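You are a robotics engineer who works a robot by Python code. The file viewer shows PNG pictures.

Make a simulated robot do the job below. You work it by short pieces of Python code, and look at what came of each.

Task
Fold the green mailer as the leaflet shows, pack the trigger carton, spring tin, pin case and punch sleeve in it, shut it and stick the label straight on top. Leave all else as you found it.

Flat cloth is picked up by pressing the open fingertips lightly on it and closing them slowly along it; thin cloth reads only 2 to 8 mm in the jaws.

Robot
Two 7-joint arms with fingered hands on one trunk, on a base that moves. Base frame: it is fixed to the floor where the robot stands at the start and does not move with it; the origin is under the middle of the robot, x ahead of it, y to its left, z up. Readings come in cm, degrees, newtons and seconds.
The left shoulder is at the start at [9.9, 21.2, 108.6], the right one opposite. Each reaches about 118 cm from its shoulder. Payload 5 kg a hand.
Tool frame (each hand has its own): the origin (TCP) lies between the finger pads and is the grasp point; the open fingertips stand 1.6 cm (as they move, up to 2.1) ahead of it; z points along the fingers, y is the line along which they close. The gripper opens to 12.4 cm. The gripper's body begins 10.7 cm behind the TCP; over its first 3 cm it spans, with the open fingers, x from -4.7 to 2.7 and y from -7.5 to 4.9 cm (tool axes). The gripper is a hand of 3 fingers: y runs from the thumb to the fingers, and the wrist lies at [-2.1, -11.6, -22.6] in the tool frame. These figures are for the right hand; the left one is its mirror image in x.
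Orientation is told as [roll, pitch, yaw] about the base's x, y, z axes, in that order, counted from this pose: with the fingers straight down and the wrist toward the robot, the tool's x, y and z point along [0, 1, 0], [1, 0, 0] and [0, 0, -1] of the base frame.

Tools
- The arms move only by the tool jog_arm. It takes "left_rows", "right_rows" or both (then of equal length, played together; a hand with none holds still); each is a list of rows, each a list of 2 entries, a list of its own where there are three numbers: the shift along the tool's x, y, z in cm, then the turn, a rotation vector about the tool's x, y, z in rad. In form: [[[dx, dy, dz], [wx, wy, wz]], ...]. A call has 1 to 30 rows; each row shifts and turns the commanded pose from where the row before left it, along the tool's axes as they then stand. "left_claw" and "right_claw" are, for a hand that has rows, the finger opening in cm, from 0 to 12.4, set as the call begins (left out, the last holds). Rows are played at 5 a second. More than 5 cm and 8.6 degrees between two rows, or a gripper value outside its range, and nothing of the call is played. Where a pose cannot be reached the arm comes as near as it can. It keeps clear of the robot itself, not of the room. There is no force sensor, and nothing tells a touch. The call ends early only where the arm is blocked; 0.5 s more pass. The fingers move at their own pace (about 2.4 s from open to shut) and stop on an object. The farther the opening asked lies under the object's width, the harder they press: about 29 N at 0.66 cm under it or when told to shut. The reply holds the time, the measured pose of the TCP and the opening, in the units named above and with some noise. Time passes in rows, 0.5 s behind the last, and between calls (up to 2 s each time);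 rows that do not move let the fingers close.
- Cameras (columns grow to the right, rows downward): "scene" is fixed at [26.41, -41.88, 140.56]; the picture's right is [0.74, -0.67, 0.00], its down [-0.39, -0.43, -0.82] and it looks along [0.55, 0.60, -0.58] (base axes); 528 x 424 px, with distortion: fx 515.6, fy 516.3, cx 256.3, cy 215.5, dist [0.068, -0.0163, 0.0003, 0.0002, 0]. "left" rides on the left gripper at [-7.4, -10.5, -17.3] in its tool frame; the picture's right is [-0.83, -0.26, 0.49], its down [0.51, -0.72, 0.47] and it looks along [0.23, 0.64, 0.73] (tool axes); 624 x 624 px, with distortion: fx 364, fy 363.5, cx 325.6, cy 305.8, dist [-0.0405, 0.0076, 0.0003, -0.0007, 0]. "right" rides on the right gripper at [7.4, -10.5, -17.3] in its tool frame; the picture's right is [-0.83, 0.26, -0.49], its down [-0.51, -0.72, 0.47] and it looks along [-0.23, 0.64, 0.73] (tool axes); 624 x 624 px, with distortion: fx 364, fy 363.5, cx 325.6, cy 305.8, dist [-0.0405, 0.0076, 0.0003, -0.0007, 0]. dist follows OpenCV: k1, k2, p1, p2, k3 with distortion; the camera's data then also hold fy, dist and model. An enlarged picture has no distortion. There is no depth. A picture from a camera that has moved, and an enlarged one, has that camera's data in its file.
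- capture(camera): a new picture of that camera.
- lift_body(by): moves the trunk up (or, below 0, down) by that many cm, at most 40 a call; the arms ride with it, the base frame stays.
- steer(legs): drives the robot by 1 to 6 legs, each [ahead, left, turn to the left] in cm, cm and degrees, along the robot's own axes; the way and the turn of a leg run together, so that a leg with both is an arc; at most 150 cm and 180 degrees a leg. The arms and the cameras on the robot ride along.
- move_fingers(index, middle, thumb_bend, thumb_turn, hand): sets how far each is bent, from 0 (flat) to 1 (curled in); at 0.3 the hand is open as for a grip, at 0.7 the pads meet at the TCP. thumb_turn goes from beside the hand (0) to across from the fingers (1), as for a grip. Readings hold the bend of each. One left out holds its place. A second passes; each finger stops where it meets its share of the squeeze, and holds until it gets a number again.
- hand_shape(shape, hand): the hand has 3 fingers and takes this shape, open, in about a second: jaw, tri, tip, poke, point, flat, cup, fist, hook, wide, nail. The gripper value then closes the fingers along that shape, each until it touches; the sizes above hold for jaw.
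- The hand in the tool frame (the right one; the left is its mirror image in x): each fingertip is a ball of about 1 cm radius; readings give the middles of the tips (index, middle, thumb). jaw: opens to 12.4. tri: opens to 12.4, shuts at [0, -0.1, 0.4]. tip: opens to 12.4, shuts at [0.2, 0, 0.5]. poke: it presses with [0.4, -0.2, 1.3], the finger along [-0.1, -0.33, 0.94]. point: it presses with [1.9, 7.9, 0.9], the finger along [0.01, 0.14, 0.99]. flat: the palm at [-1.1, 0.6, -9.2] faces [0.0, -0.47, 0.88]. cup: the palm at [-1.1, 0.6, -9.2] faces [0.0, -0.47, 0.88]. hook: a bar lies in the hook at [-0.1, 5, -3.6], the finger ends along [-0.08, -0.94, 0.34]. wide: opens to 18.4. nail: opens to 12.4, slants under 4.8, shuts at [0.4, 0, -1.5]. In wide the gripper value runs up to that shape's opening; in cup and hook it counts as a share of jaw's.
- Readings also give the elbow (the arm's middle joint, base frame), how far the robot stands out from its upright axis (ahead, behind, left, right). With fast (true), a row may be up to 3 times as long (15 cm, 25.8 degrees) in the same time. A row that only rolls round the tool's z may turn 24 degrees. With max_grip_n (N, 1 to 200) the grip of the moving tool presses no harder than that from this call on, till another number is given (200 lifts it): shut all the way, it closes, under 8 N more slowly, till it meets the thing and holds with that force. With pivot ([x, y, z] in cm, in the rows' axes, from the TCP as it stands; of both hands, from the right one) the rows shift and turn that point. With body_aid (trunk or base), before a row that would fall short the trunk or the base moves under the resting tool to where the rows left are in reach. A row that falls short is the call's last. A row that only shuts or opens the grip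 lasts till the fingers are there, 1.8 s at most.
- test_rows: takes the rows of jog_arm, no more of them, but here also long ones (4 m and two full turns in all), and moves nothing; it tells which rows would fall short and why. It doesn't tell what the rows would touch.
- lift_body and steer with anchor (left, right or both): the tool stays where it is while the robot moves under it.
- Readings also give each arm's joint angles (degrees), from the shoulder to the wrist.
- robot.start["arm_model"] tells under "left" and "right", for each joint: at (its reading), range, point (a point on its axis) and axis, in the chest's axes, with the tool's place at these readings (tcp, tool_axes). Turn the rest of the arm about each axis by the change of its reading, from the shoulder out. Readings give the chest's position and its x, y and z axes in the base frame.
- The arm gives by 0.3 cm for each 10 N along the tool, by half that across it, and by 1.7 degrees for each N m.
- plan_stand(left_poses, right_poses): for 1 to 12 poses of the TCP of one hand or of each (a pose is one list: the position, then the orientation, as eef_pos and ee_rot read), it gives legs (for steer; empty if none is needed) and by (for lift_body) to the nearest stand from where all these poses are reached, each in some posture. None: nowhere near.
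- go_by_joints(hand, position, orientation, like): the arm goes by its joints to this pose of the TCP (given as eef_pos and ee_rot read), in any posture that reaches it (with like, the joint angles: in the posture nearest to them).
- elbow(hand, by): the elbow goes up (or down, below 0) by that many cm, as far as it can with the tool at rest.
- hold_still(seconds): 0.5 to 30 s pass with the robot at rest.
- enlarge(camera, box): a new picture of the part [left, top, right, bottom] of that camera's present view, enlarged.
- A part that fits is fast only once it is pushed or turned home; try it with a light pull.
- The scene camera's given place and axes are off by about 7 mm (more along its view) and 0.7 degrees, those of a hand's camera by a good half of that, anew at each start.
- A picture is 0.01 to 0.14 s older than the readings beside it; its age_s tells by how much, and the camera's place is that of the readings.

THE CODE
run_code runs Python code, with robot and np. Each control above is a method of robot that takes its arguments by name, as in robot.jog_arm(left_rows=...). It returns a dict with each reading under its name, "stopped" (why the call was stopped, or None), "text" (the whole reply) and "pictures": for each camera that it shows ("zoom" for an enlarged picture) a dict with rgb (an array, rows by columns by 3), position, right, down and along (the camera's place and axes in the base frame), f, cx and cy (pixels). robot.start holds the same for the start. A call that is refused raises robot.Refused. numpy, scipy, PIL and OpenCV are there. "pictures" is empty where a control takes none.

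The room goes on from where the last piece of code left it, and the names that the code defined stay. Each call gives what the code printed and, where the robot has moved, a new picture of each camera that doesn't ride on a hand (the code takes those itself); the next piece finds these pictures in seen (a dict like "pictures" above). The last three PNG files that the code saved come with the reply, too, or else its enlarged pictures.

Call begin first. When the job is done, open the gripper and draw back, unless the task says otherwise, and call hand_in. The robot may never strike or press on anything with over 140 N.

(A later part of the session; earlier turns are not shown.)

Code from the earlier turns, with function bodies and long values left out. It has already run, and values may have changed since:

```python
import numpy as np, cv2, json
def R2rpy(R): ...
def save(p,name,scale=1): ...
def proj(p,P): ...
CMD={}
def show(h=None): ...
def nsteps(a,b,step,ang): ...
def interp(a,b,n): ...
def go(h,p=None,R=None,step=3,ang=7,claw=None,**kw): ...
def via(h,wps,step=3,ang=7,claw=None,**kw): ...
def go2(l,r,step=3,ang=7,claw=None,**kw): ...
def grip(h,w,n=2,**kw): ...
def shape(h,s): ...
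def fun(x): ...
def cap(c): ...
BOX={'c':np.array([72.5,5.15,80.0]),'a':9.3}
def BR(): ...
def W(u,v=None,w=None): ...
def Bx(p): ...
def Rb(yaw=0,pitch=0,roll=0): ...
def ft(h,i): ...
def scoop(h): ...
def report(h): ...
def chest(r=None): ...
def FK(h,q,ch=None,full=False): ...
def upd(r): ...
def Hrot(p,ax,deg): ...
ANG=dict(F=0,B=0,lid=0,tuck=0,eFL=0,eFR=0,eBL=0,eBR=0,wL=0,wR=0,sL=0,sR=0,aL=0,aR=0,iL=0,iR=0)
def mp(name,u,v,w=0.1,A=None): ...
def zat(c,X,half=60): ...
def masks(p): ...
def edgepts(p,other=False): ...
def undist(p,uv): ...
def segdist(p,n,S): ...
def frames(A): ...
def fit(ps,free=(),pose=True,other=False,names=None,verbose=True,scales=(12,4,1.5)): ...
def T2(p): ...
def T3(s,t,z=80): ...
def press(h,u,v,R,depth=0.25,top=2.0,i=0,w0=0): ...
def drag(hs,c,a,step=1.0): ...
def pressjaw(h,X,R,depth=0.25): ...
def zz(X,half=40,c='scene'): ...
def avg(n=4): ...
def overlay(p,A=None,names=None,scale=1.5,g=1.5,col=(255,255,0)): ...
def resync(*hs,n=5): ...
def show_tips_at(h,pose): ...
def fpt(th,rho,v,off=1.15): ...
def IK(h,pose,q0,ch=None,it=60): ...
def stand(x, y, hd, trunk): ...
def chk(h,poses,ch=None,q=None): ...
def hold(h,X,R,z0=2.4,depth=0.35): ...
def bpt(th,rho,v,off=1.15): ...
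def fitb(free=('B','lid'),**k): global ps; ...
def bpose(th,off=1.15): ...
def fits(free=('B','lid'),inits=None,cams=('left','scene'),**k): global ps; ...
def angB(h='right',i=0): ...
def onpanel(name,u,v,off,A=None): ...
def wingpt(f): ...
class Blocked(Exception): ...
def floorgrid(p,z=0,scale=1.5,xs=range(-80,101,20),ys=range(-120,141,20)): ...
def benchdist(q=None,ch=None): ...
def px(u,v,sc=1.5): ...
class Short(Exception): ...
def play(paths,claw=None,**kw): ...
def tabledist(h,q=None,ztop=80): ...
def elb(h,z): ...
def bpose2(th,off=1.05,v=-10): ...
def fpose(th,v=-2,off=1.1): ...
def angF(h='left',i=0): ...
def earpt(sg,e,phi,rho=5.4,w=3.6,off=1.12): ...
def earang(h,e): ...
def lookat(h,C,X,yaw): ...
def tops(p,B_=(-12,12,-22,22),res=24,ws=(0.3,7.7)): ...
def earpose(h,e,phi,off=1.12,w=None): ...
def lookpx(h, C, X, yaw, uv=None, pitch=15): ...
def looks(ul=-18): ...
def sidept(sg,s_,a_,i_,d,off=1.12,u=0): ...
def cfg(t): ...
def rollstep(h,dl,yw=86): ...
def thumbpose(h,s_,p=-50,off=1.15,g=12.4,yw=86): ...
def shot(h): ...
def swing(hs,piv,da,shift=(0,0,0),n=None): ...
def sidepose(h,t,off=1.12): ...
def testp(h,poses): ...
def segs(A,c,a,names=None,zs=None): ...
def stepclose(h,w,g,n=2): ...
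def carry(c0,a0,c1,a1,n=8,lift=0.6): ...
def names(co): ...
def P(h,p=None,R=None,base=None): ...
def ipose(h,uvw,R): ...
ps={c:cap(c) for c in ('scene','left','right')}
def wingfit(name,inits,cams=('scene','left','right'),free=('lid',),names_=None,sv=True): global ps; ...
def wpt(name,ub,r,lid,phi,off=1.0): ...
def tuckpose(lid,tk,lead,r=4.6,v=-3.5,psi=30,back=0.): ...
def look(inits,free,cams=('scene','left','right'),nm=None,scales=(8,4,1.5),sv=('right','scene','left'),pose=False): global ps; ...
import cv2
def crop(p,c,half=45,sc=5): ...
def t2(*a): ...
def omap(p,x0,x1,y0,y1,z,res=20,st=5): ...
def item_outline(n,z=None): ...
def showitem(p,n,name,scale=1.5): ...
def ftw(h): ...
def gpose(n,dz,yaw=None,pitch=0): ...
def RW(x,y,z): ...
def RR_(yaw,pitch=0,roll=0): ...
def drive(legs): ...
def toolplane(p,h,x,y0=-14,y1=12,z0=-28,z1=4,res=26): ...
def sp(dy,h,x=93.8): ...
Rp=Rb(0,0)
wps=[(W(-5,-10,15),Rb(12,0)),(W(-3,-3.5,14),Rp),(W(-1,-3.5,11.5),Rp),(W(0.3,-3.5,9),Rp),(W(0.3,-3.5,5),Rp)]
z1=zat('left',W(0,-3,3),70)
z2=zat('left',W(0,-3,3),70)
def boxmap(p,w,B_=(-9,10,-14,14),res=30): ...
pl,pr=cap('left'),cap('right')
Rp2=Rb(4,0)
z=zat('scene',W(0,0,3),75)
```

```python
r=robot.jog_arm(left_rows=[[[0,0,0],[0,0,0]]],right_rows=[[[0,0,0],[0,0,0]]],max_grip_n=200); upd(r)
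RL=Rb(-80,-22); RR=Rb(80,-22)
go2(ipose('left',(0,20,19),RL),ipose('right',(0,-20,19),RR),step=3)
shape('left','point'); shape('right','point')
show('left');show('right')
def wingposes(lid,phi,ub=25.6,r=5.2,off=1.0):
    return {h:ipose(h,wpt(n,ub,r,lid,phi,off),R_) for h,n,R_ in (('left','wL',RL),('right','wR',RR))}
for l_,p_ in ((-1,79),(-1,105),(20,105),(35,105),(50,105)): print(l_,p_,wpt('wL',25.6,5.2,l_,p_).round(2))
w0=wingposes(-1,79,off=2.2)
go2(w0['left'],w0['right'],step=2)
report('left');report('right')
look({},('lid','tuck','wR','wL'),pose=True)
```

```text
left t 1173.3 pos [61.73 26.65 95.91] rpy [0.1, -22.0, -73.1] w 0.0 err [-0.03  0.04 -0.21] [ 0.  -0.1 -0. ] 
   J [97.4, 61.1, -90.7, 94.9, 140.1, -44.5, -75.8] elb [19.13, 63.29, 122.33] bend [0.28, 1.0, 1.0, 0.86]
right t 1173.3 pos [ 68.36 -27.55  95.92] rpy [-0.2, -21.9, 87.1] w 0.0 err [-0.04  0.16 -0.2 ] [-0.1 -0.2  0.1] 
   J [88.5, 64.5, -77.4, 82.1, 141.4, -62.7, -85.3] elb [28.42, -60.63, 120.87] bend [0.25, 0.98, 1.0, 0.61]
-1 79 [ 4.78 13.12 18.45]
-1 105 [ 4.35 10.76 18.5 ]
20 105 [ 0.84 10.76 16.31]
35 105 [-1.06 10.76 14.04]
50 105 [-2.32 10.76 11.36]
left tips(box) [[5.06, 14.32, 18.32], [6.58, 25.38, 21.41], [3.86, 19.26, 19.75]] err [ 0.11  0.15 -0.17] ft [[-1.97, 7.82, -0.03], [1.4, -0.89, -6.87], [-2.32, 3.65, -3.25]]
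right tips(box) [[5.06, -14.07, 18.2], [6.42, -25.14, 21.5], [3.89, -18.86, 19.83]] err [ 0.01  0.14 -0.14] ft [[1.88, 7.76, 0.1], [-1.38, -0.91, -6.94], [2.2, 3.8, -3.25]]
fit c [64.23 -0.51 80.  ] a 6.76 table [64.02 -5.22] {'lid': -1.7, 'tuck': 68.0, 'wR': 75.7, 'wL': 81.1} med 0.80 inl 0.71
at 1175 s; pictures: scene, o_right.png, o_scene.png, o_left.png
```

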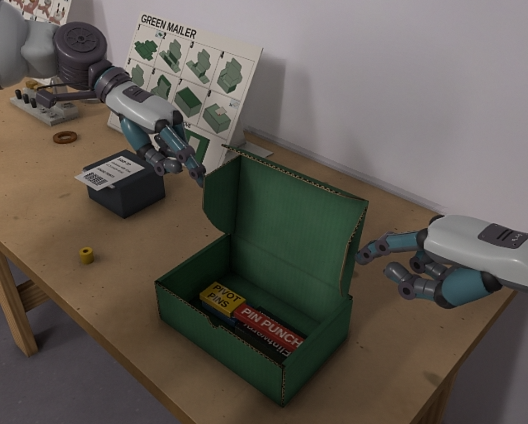

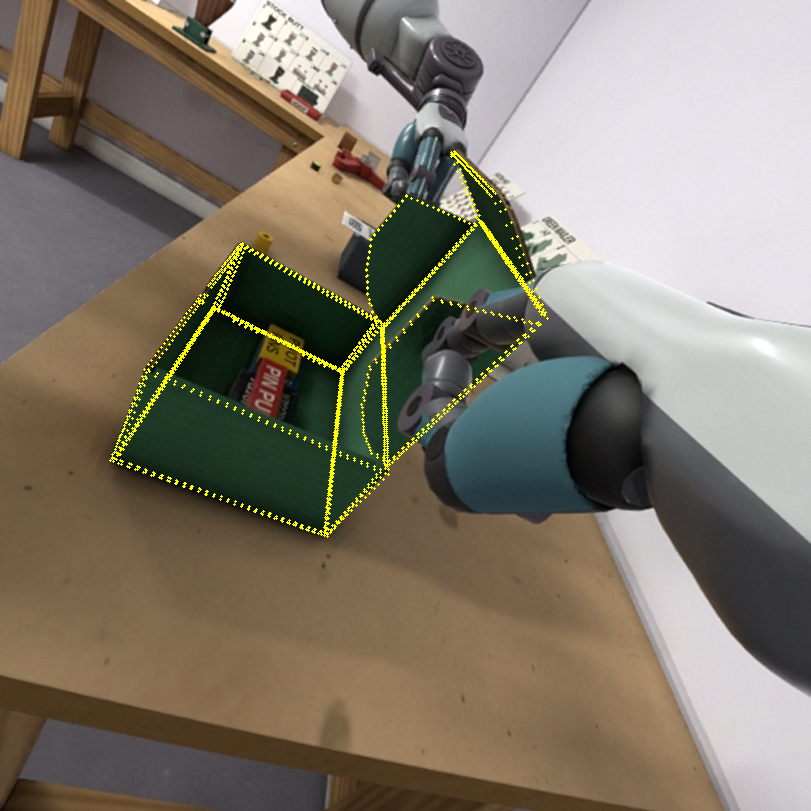

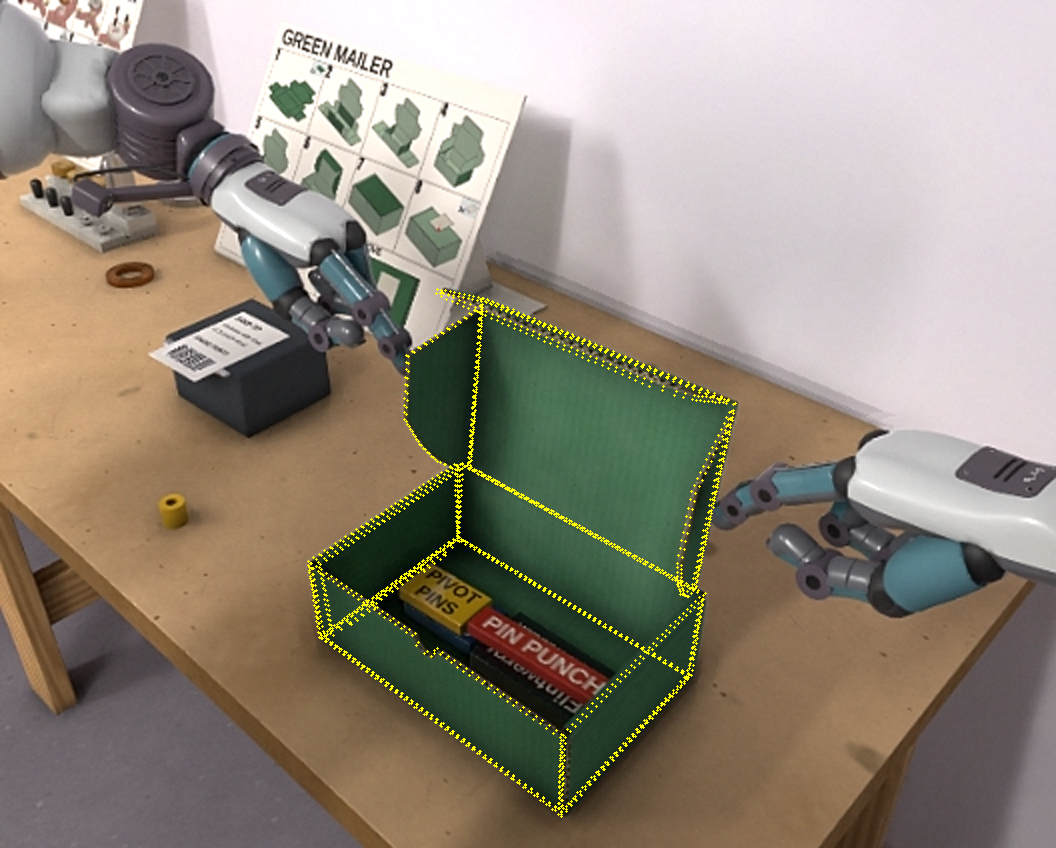

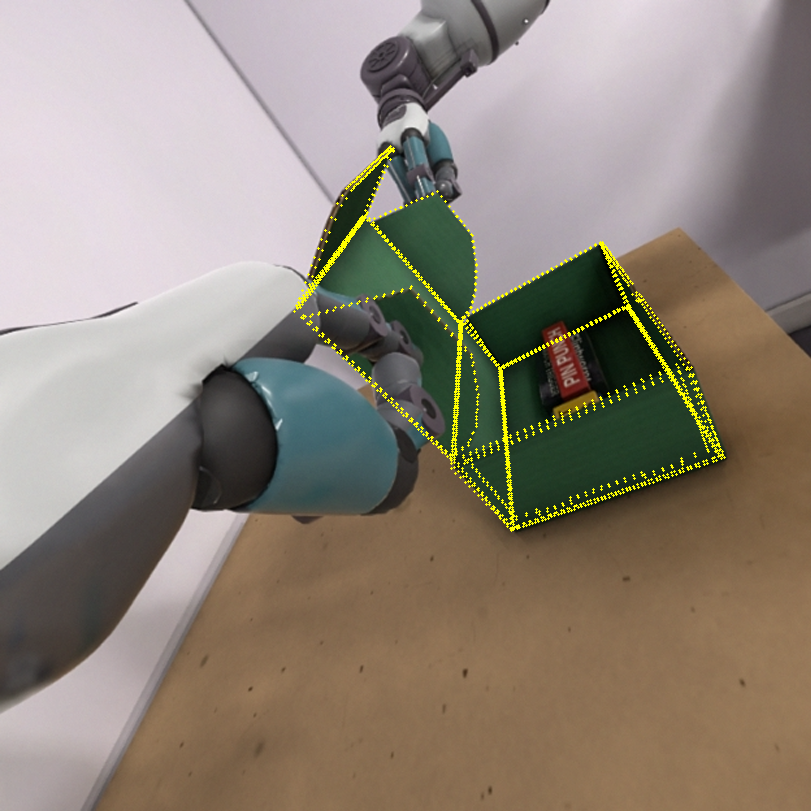

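```python
def wingpath(seq,step=0.6):
    for k,a_ in enumerate(seq):
        pass
    L={'left':[],'right':[]}; prev={h:CMD[h] for h in L}
    for a_ in seq:
        w=wingposes(*a_); n=max(nsteps(prev[h],w[h],step,5) for h in L)
        for h in L: L[h]+=interp(prev[h],w[h],n); prev[h]=w[h]
    play(L)
wingpath([(-1.7,79,25.6,5.2,1.0),(-1.7,90),(0,101),(8,101,25.5,5.2),(17,101,25.35,5.15),(26,101,25.2,5.1)])
report('left');report('right')
look({'lid':24,'wL':104,'wR':104},('lid','wR','wL'),pose=True)
```

```text
left tips(box) [[0.22, 11.24, 15.1], [1.57, 22.16, 18.26], [-1.11, 16.03, 16.59]] err [-0.04  0.05 -0.02] ft [[-1.85, 7.67, -0.01], [1.4, -0.89, -6.87], [-2.32, 3.65, -3.25]]
right tips(box) [[0.17, -10.97, 15.08], [1.62, -21.99, 18.31], [-0.93, -15.72, 16.64]] err [-0.05  0.13 -0.03] ft [[1.93, 7.73, 0.01], [-1.38, -0.91, -6.94], [2.2, 3.8, -3.25]]
fit c [64.22 -0.68 80.  ] a 7.55 table [64.   -5.38] {'lid': -0.6, 'wR': 80.9, 'wL': 71.7} med 0.84 inl 0.64
at 1179 s; pictures: scene, o_right.png, o_scene.png, o_left.png
```

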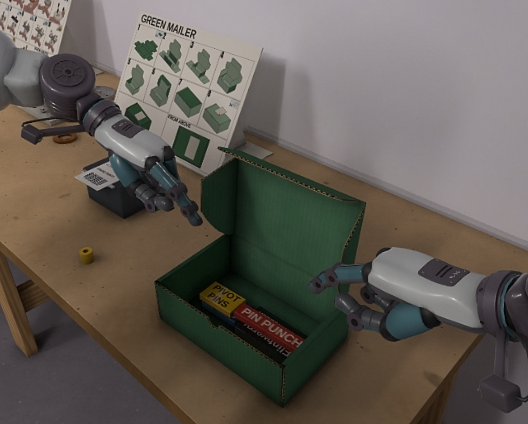

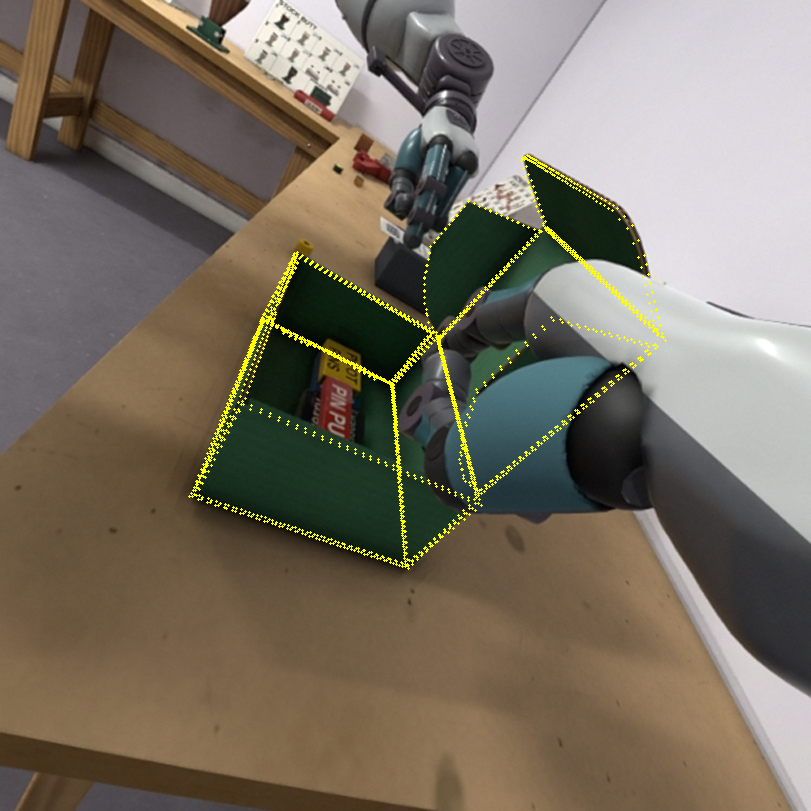

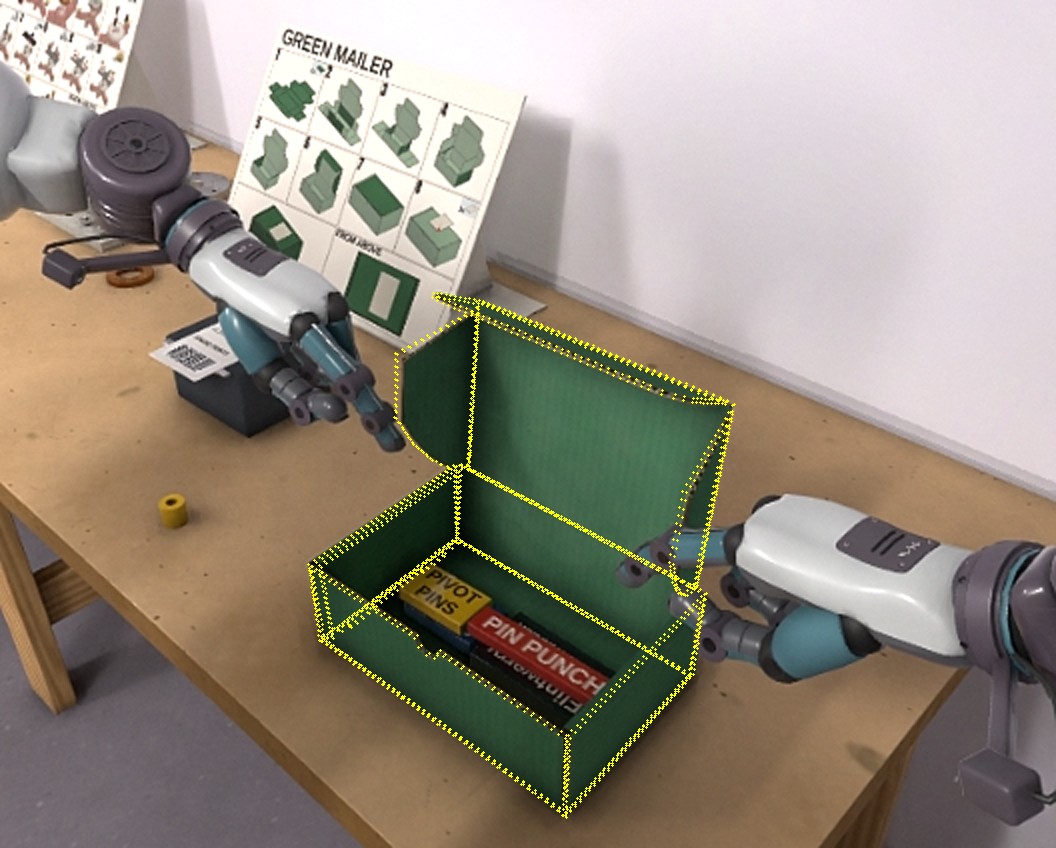

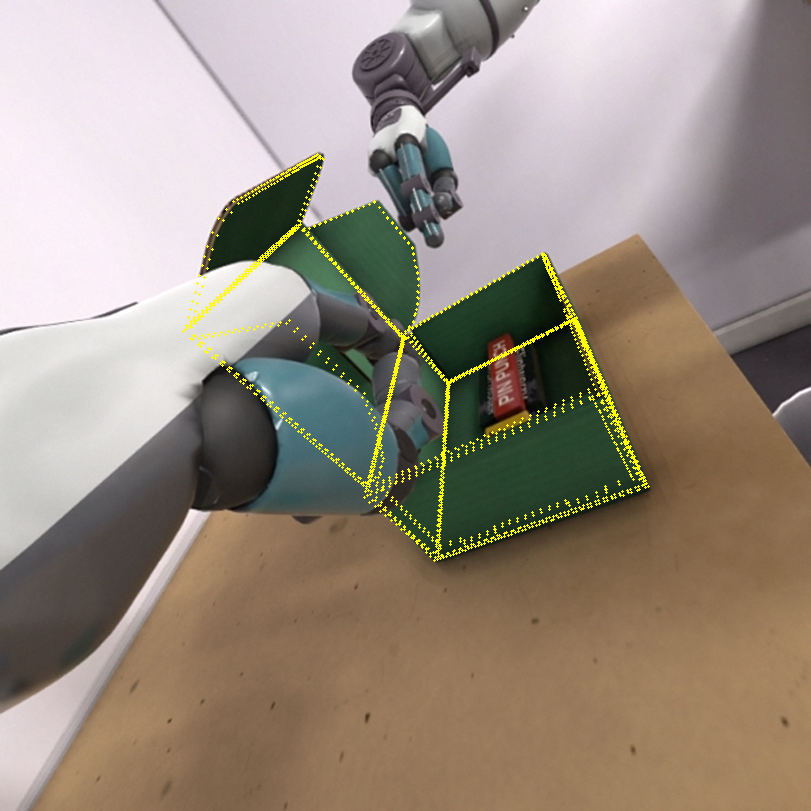

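```python
ANG.update(wL=79,wR=79,lid=-1,tuck=68.5)
go2(ipose('left',(-2,19,16),RL),ipose('right',(-3,-19,18),RR),step=2)
def tpt(lid,tk,r=3.5,v=-2.,off=1.2):
    A=dict(ANG); A['lid']=lid; A['tuck']=tk
    return np.array(mp('tuck',30.8+r,v,-off,A))
RT=Rb(70,-8)
for l_,t_ in ((-1,68.5),(10,75),(20,77),(30,78),(40,80)): print(l_,t_,tpt(l_,t_).round(2))
wps=[ipose('right',(-3,-19,28),RT),ipose('right',(2,-8,30),RT),ipose('right',tpt(-1,68.5,off=3),RT)]
via('right',wps,step=3); show('right')
via('right',[ipose('right',tpt(*a_),RT) for a_ in ((-1,68.5),(4,73),(10,75),(17,77),(24,78))],step=0.6)
report('right')
look({'lid':22,'tuck':78},('lid','tuck','wR','wL'),pose=True)
```

```text
-1 68.5 [ 7.77 -2.   25.9 ]
10 75 [ 4.11 -2.   25.08]
20 77 [ 1.16 -2.   23.94]
30 78 [-1.52 -2.   22.35]
40 80 [-3.86 -2.   20.26]
right t 1183.7 pos [ 73.11  -9.23 106.49] rpy [0.0, -7.8, 77.8] w 11.91 err [-0.13  0.16  0.07] [-0.2  0.   0.2] 
   J [104.8, 50.4, -81.7, 90.0, 112.8, -56.1, -40.8] elb [38.5, -52.24, 125.36] bend [0.29, 1.0, 1.0, 0.86]
right tips(box) [[-0.09, -1.87, 23.34], [-0.32, -11.86, 29.06], [-1.93, -5.77, 26.06]] err [-0.23  0.15  0.06] ft [[1.79, 7.68, 0.04], [-1.38, -0.91, -6.94], [2.2, 3.8, -3.25]]
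fit c [64.31 -0.57 80.  ] a 7.29 table [64.1  -5.28] {'lid': 25.3, 'tuck': 69.5, 'wR': 79.9, 'wL': 79.1} med 0.80 inl 0.67
at 1188 s; pictures: scene, o_right.png, o_scene.png, o_left.png
```

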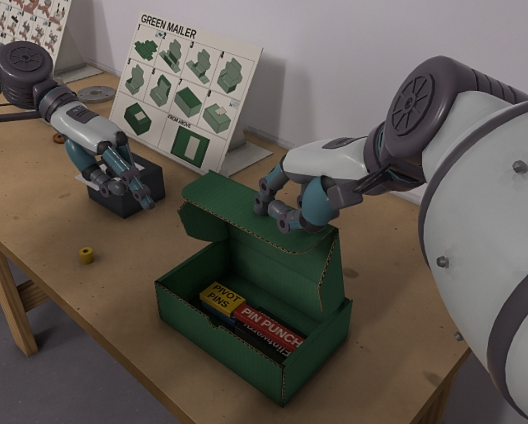

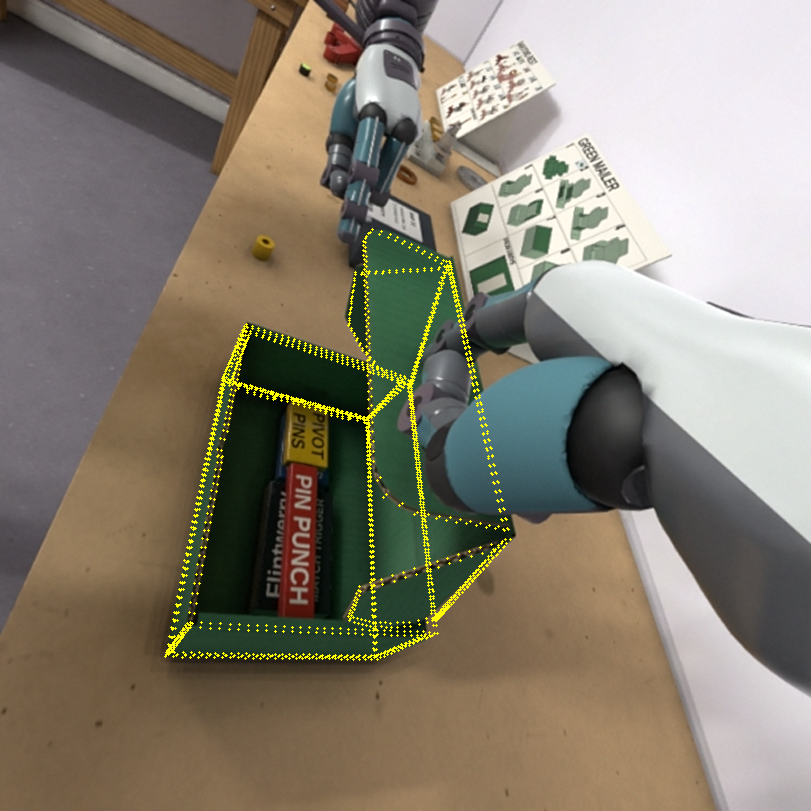

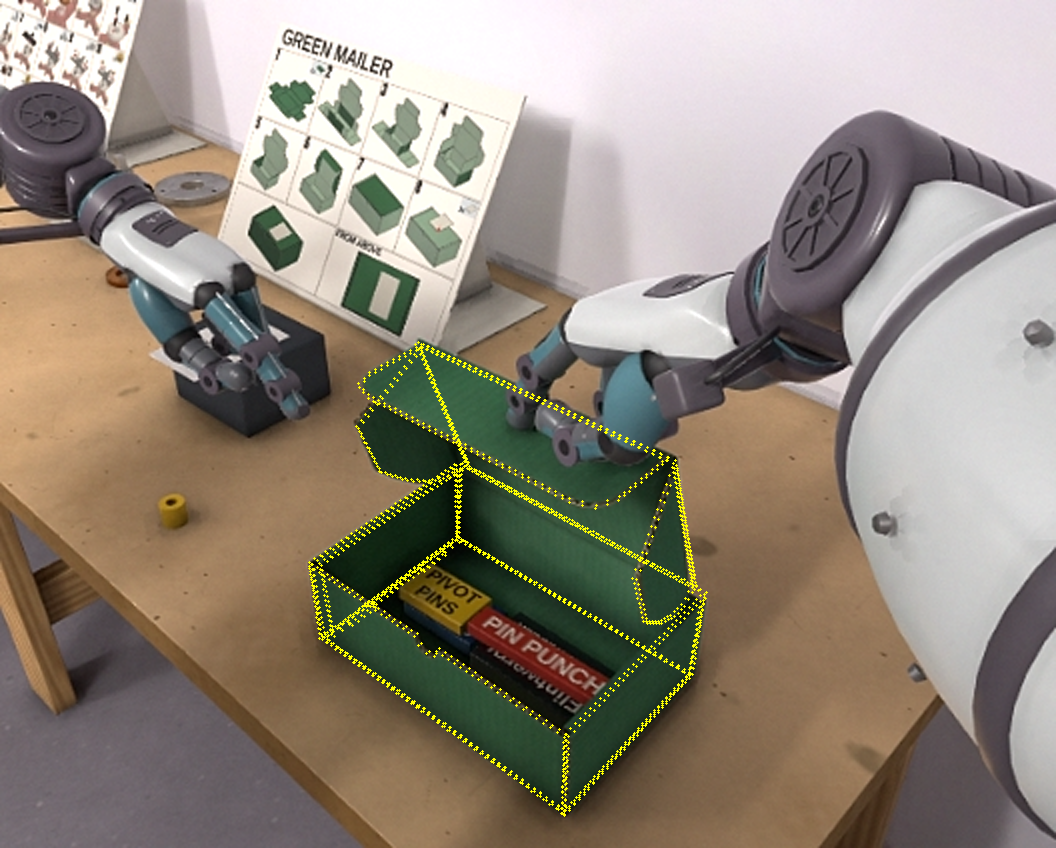

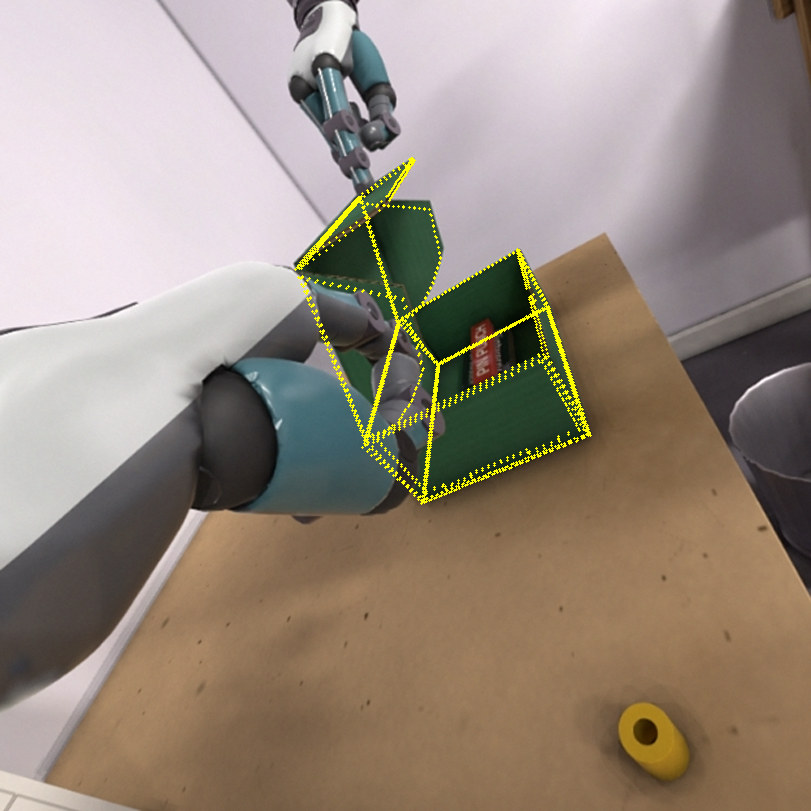

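```python
def zb(c,X,half,g=0.6):
    z=zat(c,X,half); return np.clip(255*(z['rgb']/255.)**g,0,255).astype(np.uint8)
def tile(ims,name,sc=1):
    ims=[cv2.resize(i,(624,624)) if i.shape[:2]!=(624,624) and abs(i.shape[0]-i.shape[1])<5 else i for i in ims]
    H=max(i.shape[0] for i in ims); ims=[np.pad(i,((0,H-i.shape[0]),(0,0),(0,0))) for i in ims]
    save(np.hstack(ims),name,sc)
tile([zb('right',W(5.5,-11.5,8.5),55),zb('left',W(5.5,-11.3,8.5),52)],'a.png')
tile([zb('scene',W(5.5,-11.5,8.5),44),zb('scene',W(5.5,11.3,8.5),44)],'b.png')
```

```text
at 1188 s; pictures: a.png, b.png
```

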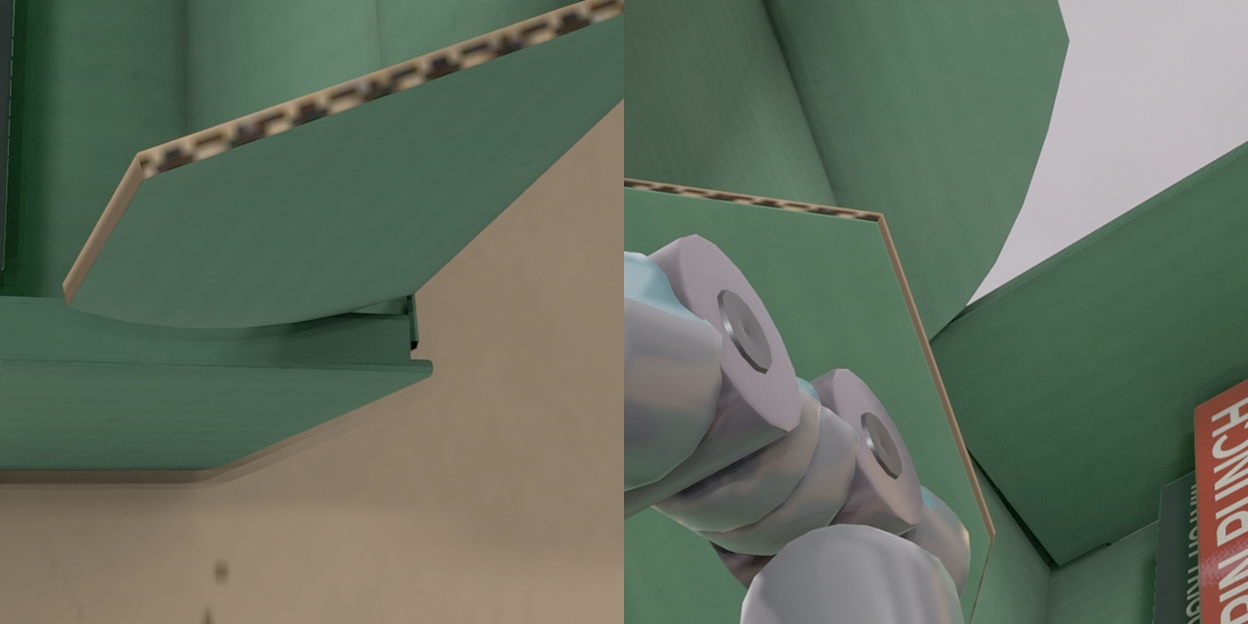

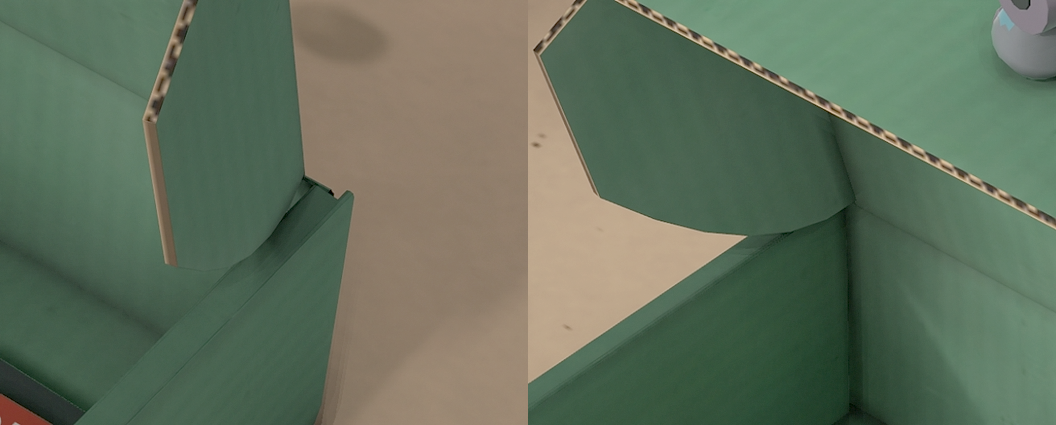

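```python
via('right',[ipose('right',tpt(*a_),RT) for a_ in ((29,77),(35,77))],step=0.5)
report('right')
look({'lid':35,'tuck':73},('lid','tuck','wR','wL'),pose=True,sv=('scene',))
tile([zb('right',W(4.5,-11.5,8.5),55),zb('left',W(4.5,-11.3,8.5),52)],'a.png')
tile([zb('scene',W(4.5,-11.5,8.5),44),zb('scene',W(4.5,11.3,8.5),44)],'b.png')
```

```text
right tips(box) [[-2.96, -1.63, 21.63], [-3.11, -11.78, 27.27], [-4.75, -5.7, 24.28]] err [-0.29  0.23  0.11] ft [[1.88, 7.82, 0.0], [-1.38, -0.91, -6.94], [2.2, 3.8, -3.25]]
fit c [64.32 -0.66 80.  ] a 7.28 table [64.1  -5.37] {'lid': 26.9, 'tuck': 83.2, 'wR': 80.1, 'wL': 99.3} med 0.95 inl 0.65
at 1190 s; pictures: scene, o_scene.png, a.png, b.png
```

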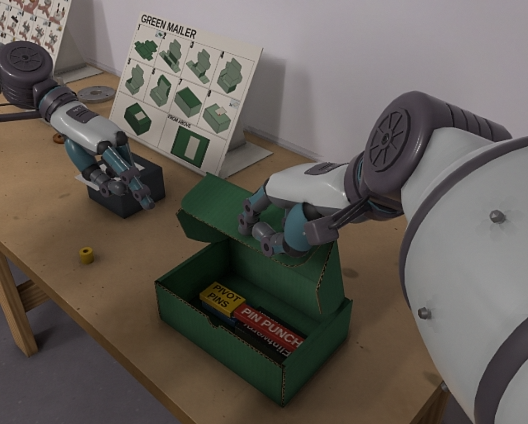

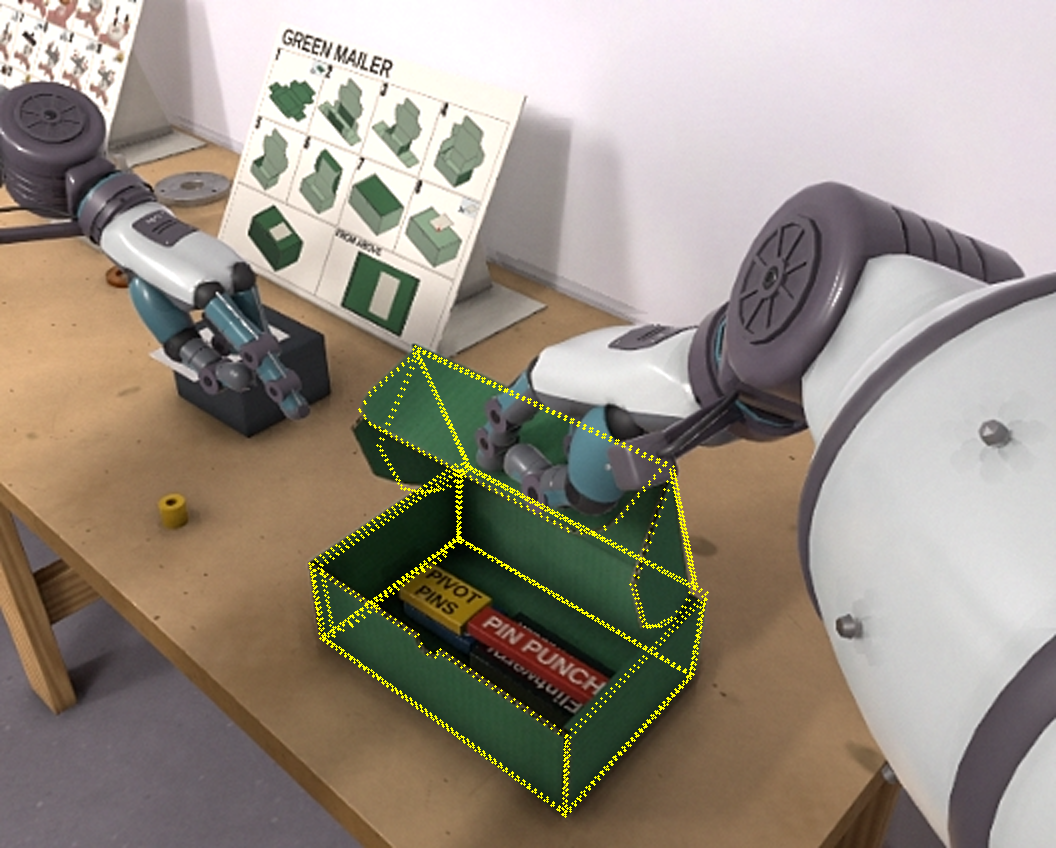

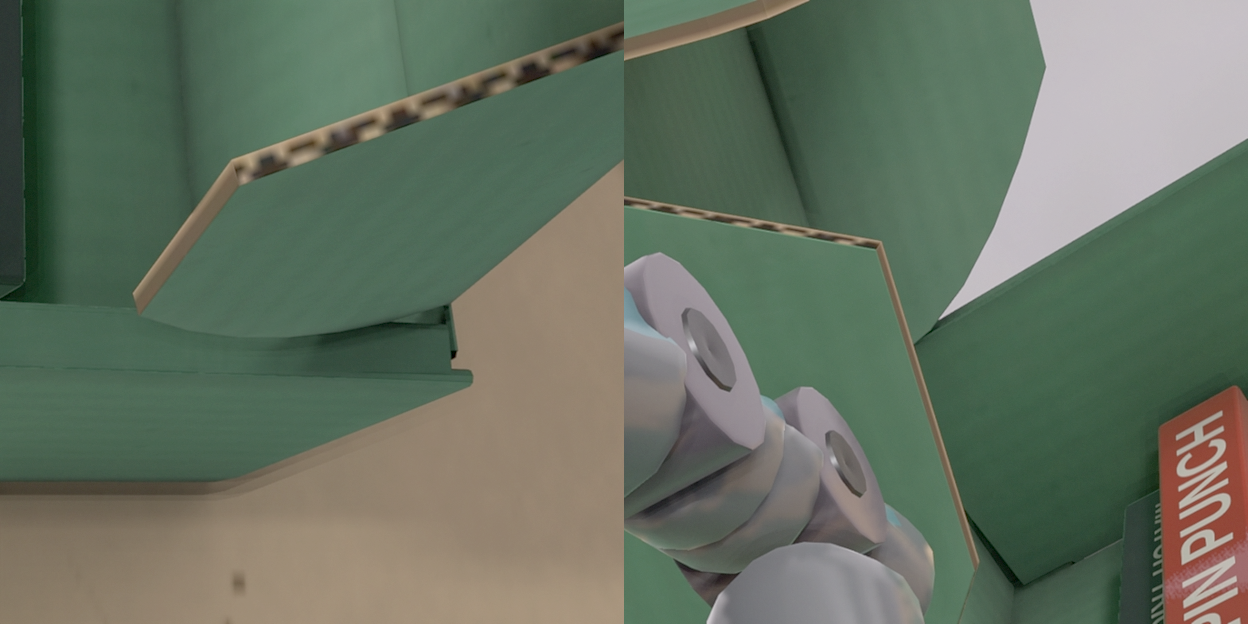

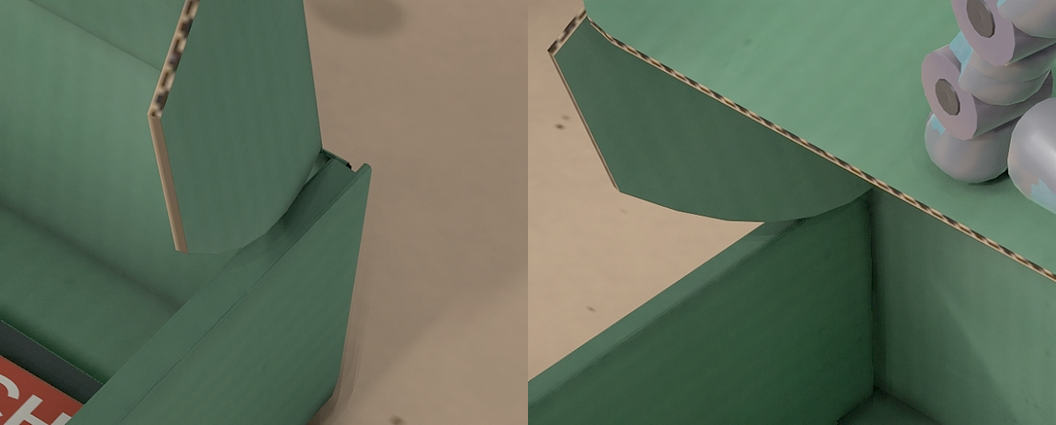

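```python
ANG.update(wL=79,wR=80,lid=26.5,tuck=83)
via('right',[ipose('right',tpt(26.5,83,r_),RT) for r_ in (6,5,4.2)],step=0.5)
via('left',[ipose('left',wpt('wL',25.4,5.2,26.5,79,2.5),RL)],step=1.5)
via('left',[ipose('left',wpt('wL',25.4,5.2,26.5,p_),RL) for p_ in (79,91)],step=0.4)
report('left');report('right')
look({'wL':94},('lid','tuck','wR'),pose=True,sv=('scene',))
tile([zb('right',W(4.5,-11.5,8.5),55),zb('right',W(4.5,11.3,8.5),52)],'a.png')
tile([zb('scene',W(4.5,-11.5,8.5),44),zb('scene',W(4.5,11.3,8.5),44)],'b.png')
```

```text
left tips(box) [[-0.02, 12.16, 15.28], [1.49, 23.16, 18.39], [-1.26, 17.06, 16.73]] err [-0.12  0.15 -0.01] ft [[-1.92, 7.77, -0.02], [1.4, -0.89, -6.87], [-2.32, 3.65, -3.25]]
right tips(box) [[-1.48, -1.72, 22.61], [-1.58, -11.74, 28.2], [-3.24, -5.67, 25.2]] err [-0.16  0.28  0.07] ft [[1.85, 7.71, -0.09], [-1.38, -0.91, -6.94], [2.2, 3.8, -3.25]]
fit c [64.33 -0.59 80.  ] a 7.28 table [64.12 -5.3 ] {'lid': 20.5, 'tuck': 84.7, 'wR': 79.1} med 0.95 inl 0.65
at 1194 s; pictures: scene, o_scene.png, a.png, b.png
```

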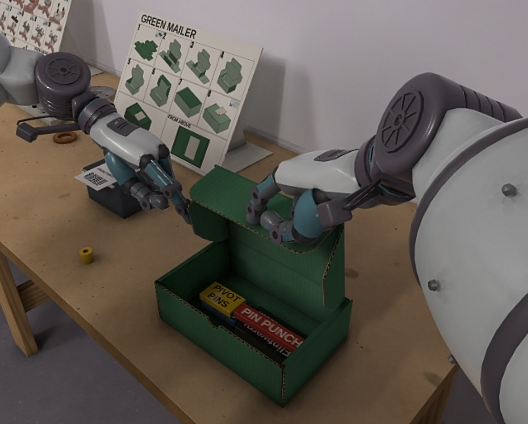

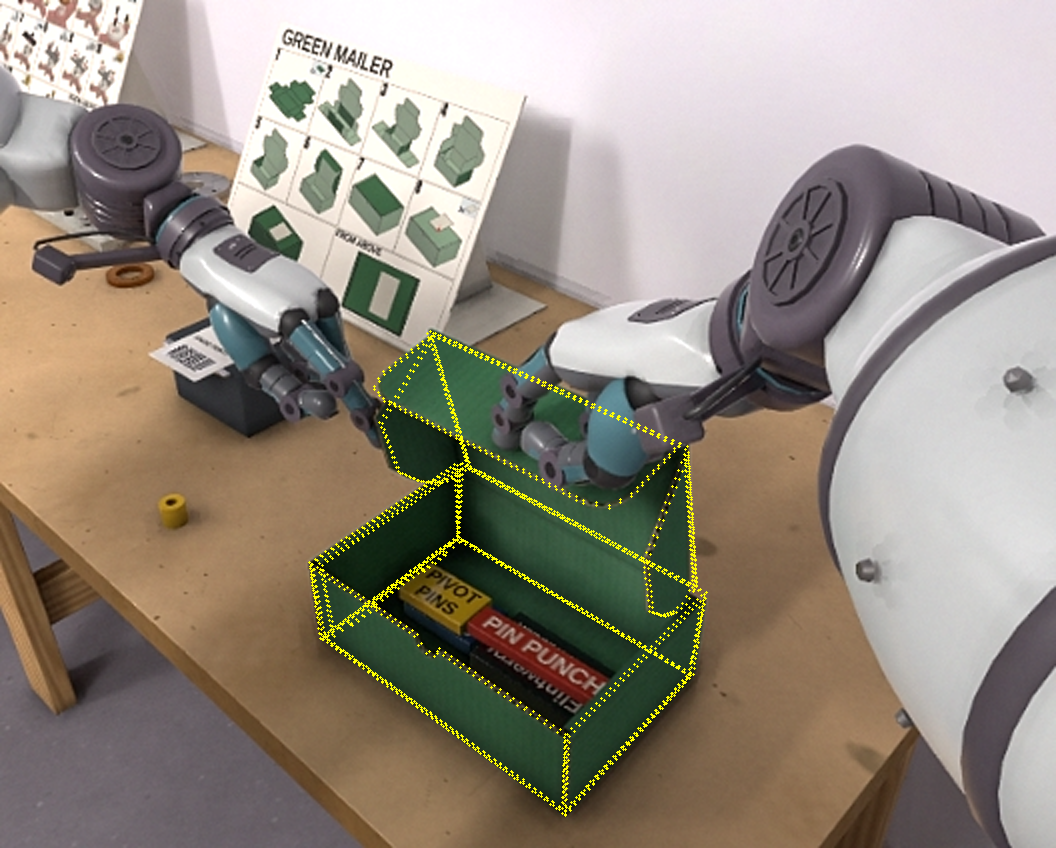

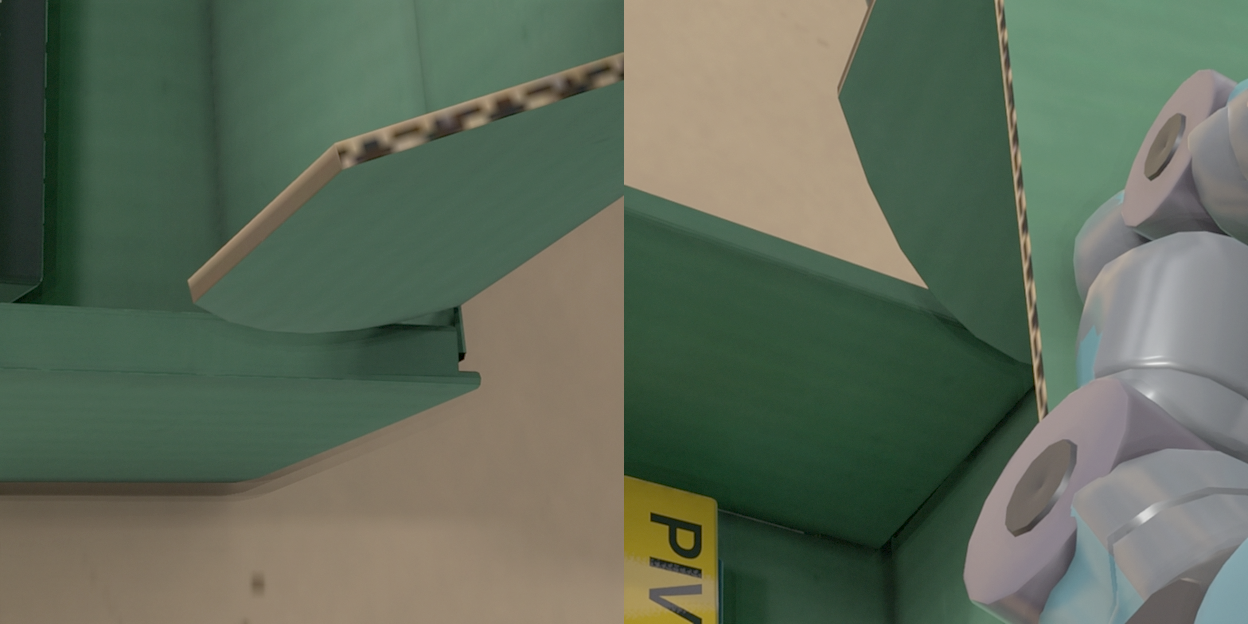

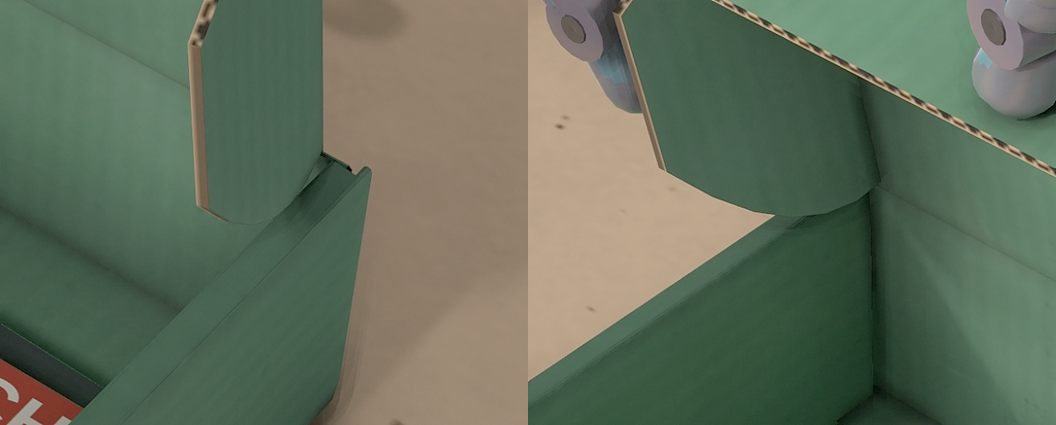

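```python
go2(ipose('left',(0,16,16),RL),ipose('right',(0.5,-3,27),RT),step=0.8)
go('right',*ipose('right',(0,-17,28),RT),step=3)
shape('right','jaw'); grip('right',10,3)
look({'lid':10,'tuck':69,'wL':79,'wR':79},('lid','tuck','wR','wL'),pose=True,sv=('scene',))
def cornerpose(lid,tk=74,vf=-6.5,r=3.0,D=7.2,vt=-12.2,back=0.,lift=0.):
    A=dict(ANG); A['lid']=lid; A['tuck']=tk
    F_=np.array(mp('tuck',30.8+r,vf,-1.2-lift,A)); ex=np.array(mp('tuck',31.8+r,vf,-1.2-lift,A))-F_
    n_=np.array(mp('tuck',30.8+r,vf,-2.2-lift,A))-F_
    T_=F_+0.35*ex-D*n_; T_[1]=vt
    ey=F_+0.35*ex-T_; g=np.linalg.norm(ey); ey/=g; ez=np.cross(ex,ey)
    R_=BR()@np.stack([ex,ey,ez],1); mid=(F_+0.35*ex+T_)/2
    return (W(*(mid-ez*(0.45+back))),R_),g-2.0,T_,F_
for l_ in (ANG['lid'],25,35,45):
    p_,g,T_,F_=cornerpose(l_); print(round(l_,1),Bx(p_[0]).round(1),np.round(R2rpy(p_[1])),round(g,2),T_.round(1),F_.round(1),wpt('wR',25.8,4.8,l_,91).round(1))
chk('right',[cornerpose(ANG['lid'],back=8)[0]]+[cornerpose(l_)[0] for l_ in (ANG['lid'],25,35,45)])
```

```text
fit c [64.33 -0.59 80.  ] a 7.37 table [64.12 -5.3 ] {'lid': 15.4, 'tuck': 62.9, 'wR': 79.4, 'wL': 76.4} med 0.68 inl 0.70
15.4 [ 2.3 -9.7 21.3] [ 10. -51.  90.] 7.18 [  1.9 -12.2  17.5] [ 3.  -6.5 24.6] [  2.  -12.1  17.2]
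25 [ 0.2 -9.7 20.1] [ -6. -51. 102.] 7.18 [  0.4 -12.2  16.2] [ 0.3 -6.5 23.5] [  0.5 -12.1  16. ]
35 [-1.8 -9.7 18.5] [-21. -50. 114.] 7.18 [ -0.9 -12.2  14.7] [-2.2 -6.5 21.8] [ -0.7 -12.1  14.5]
45 [-3.5 -9.7 16.5] [-35. -46. 124.] 7.18 [ -1.9 -12.2  13. ] [-4.5 -6.5 19.7] [ -1.7 -12.1  12.8]
   right [ 77.  51. -55.  75. 157. -75. -83.] e 0.0 elb [ 33. -54. 112.] wrist [ 75. -40. 111.]
   right [ 74.  48. -56.  77. 155. -69. -86.] e 0.0 elb [ 33. -52. 109.] wrist [ 74. -34. 106.]
   right [ 70.  50. -54.  83. 154. -67. -96.] e 0.0 elb [ 31. -54. 109.] wrist [ 71. -35. 105.]
   right [  65.   52.  -51.   87.  153.  -66. -106.] e 0.0 elb [ 29. -55. 108.] wrist [ 68. -35. 104.]
   right [  60.   54.  -49.   90.  152.  -65. -117.] e 0.0 elb [ 26. -56. 106.] wrist [ 65. -35. 102.]
at 1202 s; pictures: scene, o_scene.png
```

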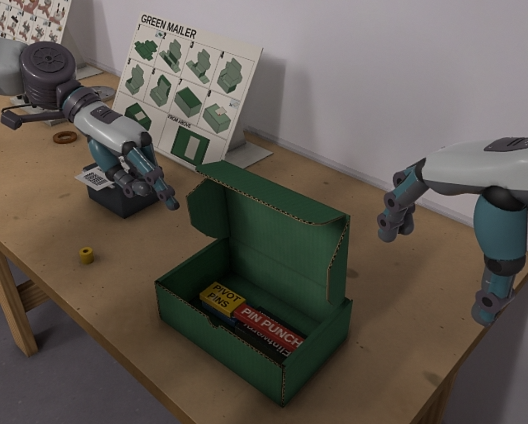

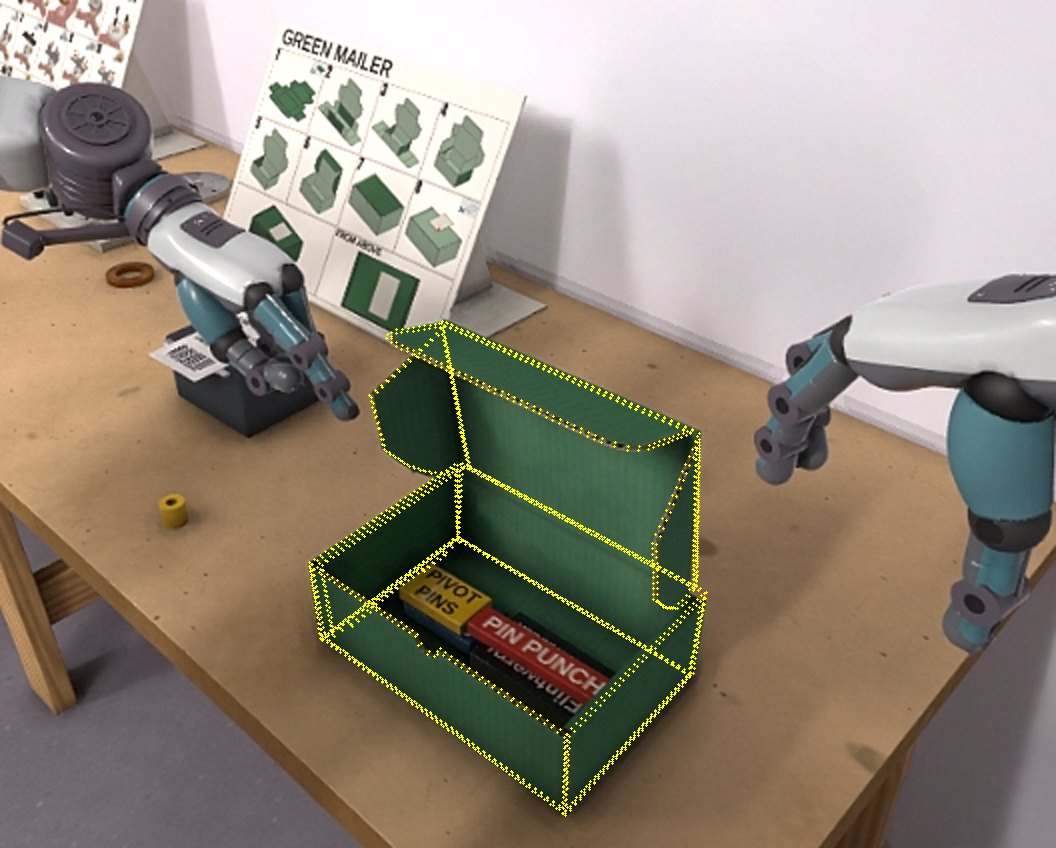

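```python
print(robot.start['arm_model']['right']['range'])
L0=15.0
via('right',[cornerpose(L0,70,back=9)[0],cornerpose(L0,70,back=3)[0]],step=2.5,ang=6)
go2(ipose('left',wpt('wL',25.6,5.0,L0,79,2.0),RL),cornerpose(L0,70)[0],step=1)
report('right');show('right')
wl=ipose('left',wpt('wL',25.6,5.0,L0,91),RL)
g=cornerpose(L0,70)[1]
play({'left':interp(CMD['left'],wl,5),'right':[CMD['right']]*5},{'right':float(g)})
report('right');report('left')
look({'lid':16,'tuck':70,'wL':94,'wR':92},('lid','tuck','wR'),pose=True)
```

```text
[[-66.0, 170.0], [-23.0, 147.0], [-147.0, 147.0], [2.0, 144.0], [-164.0, 164.0], [-115.0, 115.0], [-172.0, 172.0]]
right tips(box) [[2.15, -5.38, 26.03], [4.61, -5.35, 25.61], [1.32, -13.09, 16.65]] err [-0.12  0.15 -0.08] ft [[0.9, 6.03, 0.52], [-1.6, 6.07, 0.53], [0.01, -6.11, 0.33]]
right t 1205.7 pos [ 67.77  -9.77 101.55] rpy [16.5, -50.3, 84.5] w 10.17 err [-0.12  0.15 -0.08] [-0.1 -0.1 -0. ] 
   J [66.8, 43.5, -42.6, 76.8, 144.3, -73.3, -75.3] elb [32.4, -49.58, 105.18] bend [0.38, 0.38, 0.37, 0.98]
right tips(box) [[1.86, -6.28, 25.01], [4.33, -6.2, 24.63], [1.33, -12.59, 16.94]] err [-0.13  0.17 -0.07] ft [[0.99, 4.62, 0.46], [-1.51, 4.73, 0.48], [0.04, -5.59, 0.53]]
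left tips(box) [[1.8, 12.18, 16.97], [3.25, 23.07, 20.12], [0.52, 16.96, 18.46]] err [-0.14  0.05 -0.03] ft [[-1.86, 7.66, -0.02], [1.4, -0.89, -6.87], [-2.32, 3.65, -3.25]]
fit c [64.28 -0.41 80.  ] a 7.03 table [64.08 -5.12] {'lid': 16.9, 'tuck': 60.5, 'wR': 85.5} med 1.38 inl 0.55
at 1207 s; pictures: scene, o_right.png, o_scene.png, o_left.png
```

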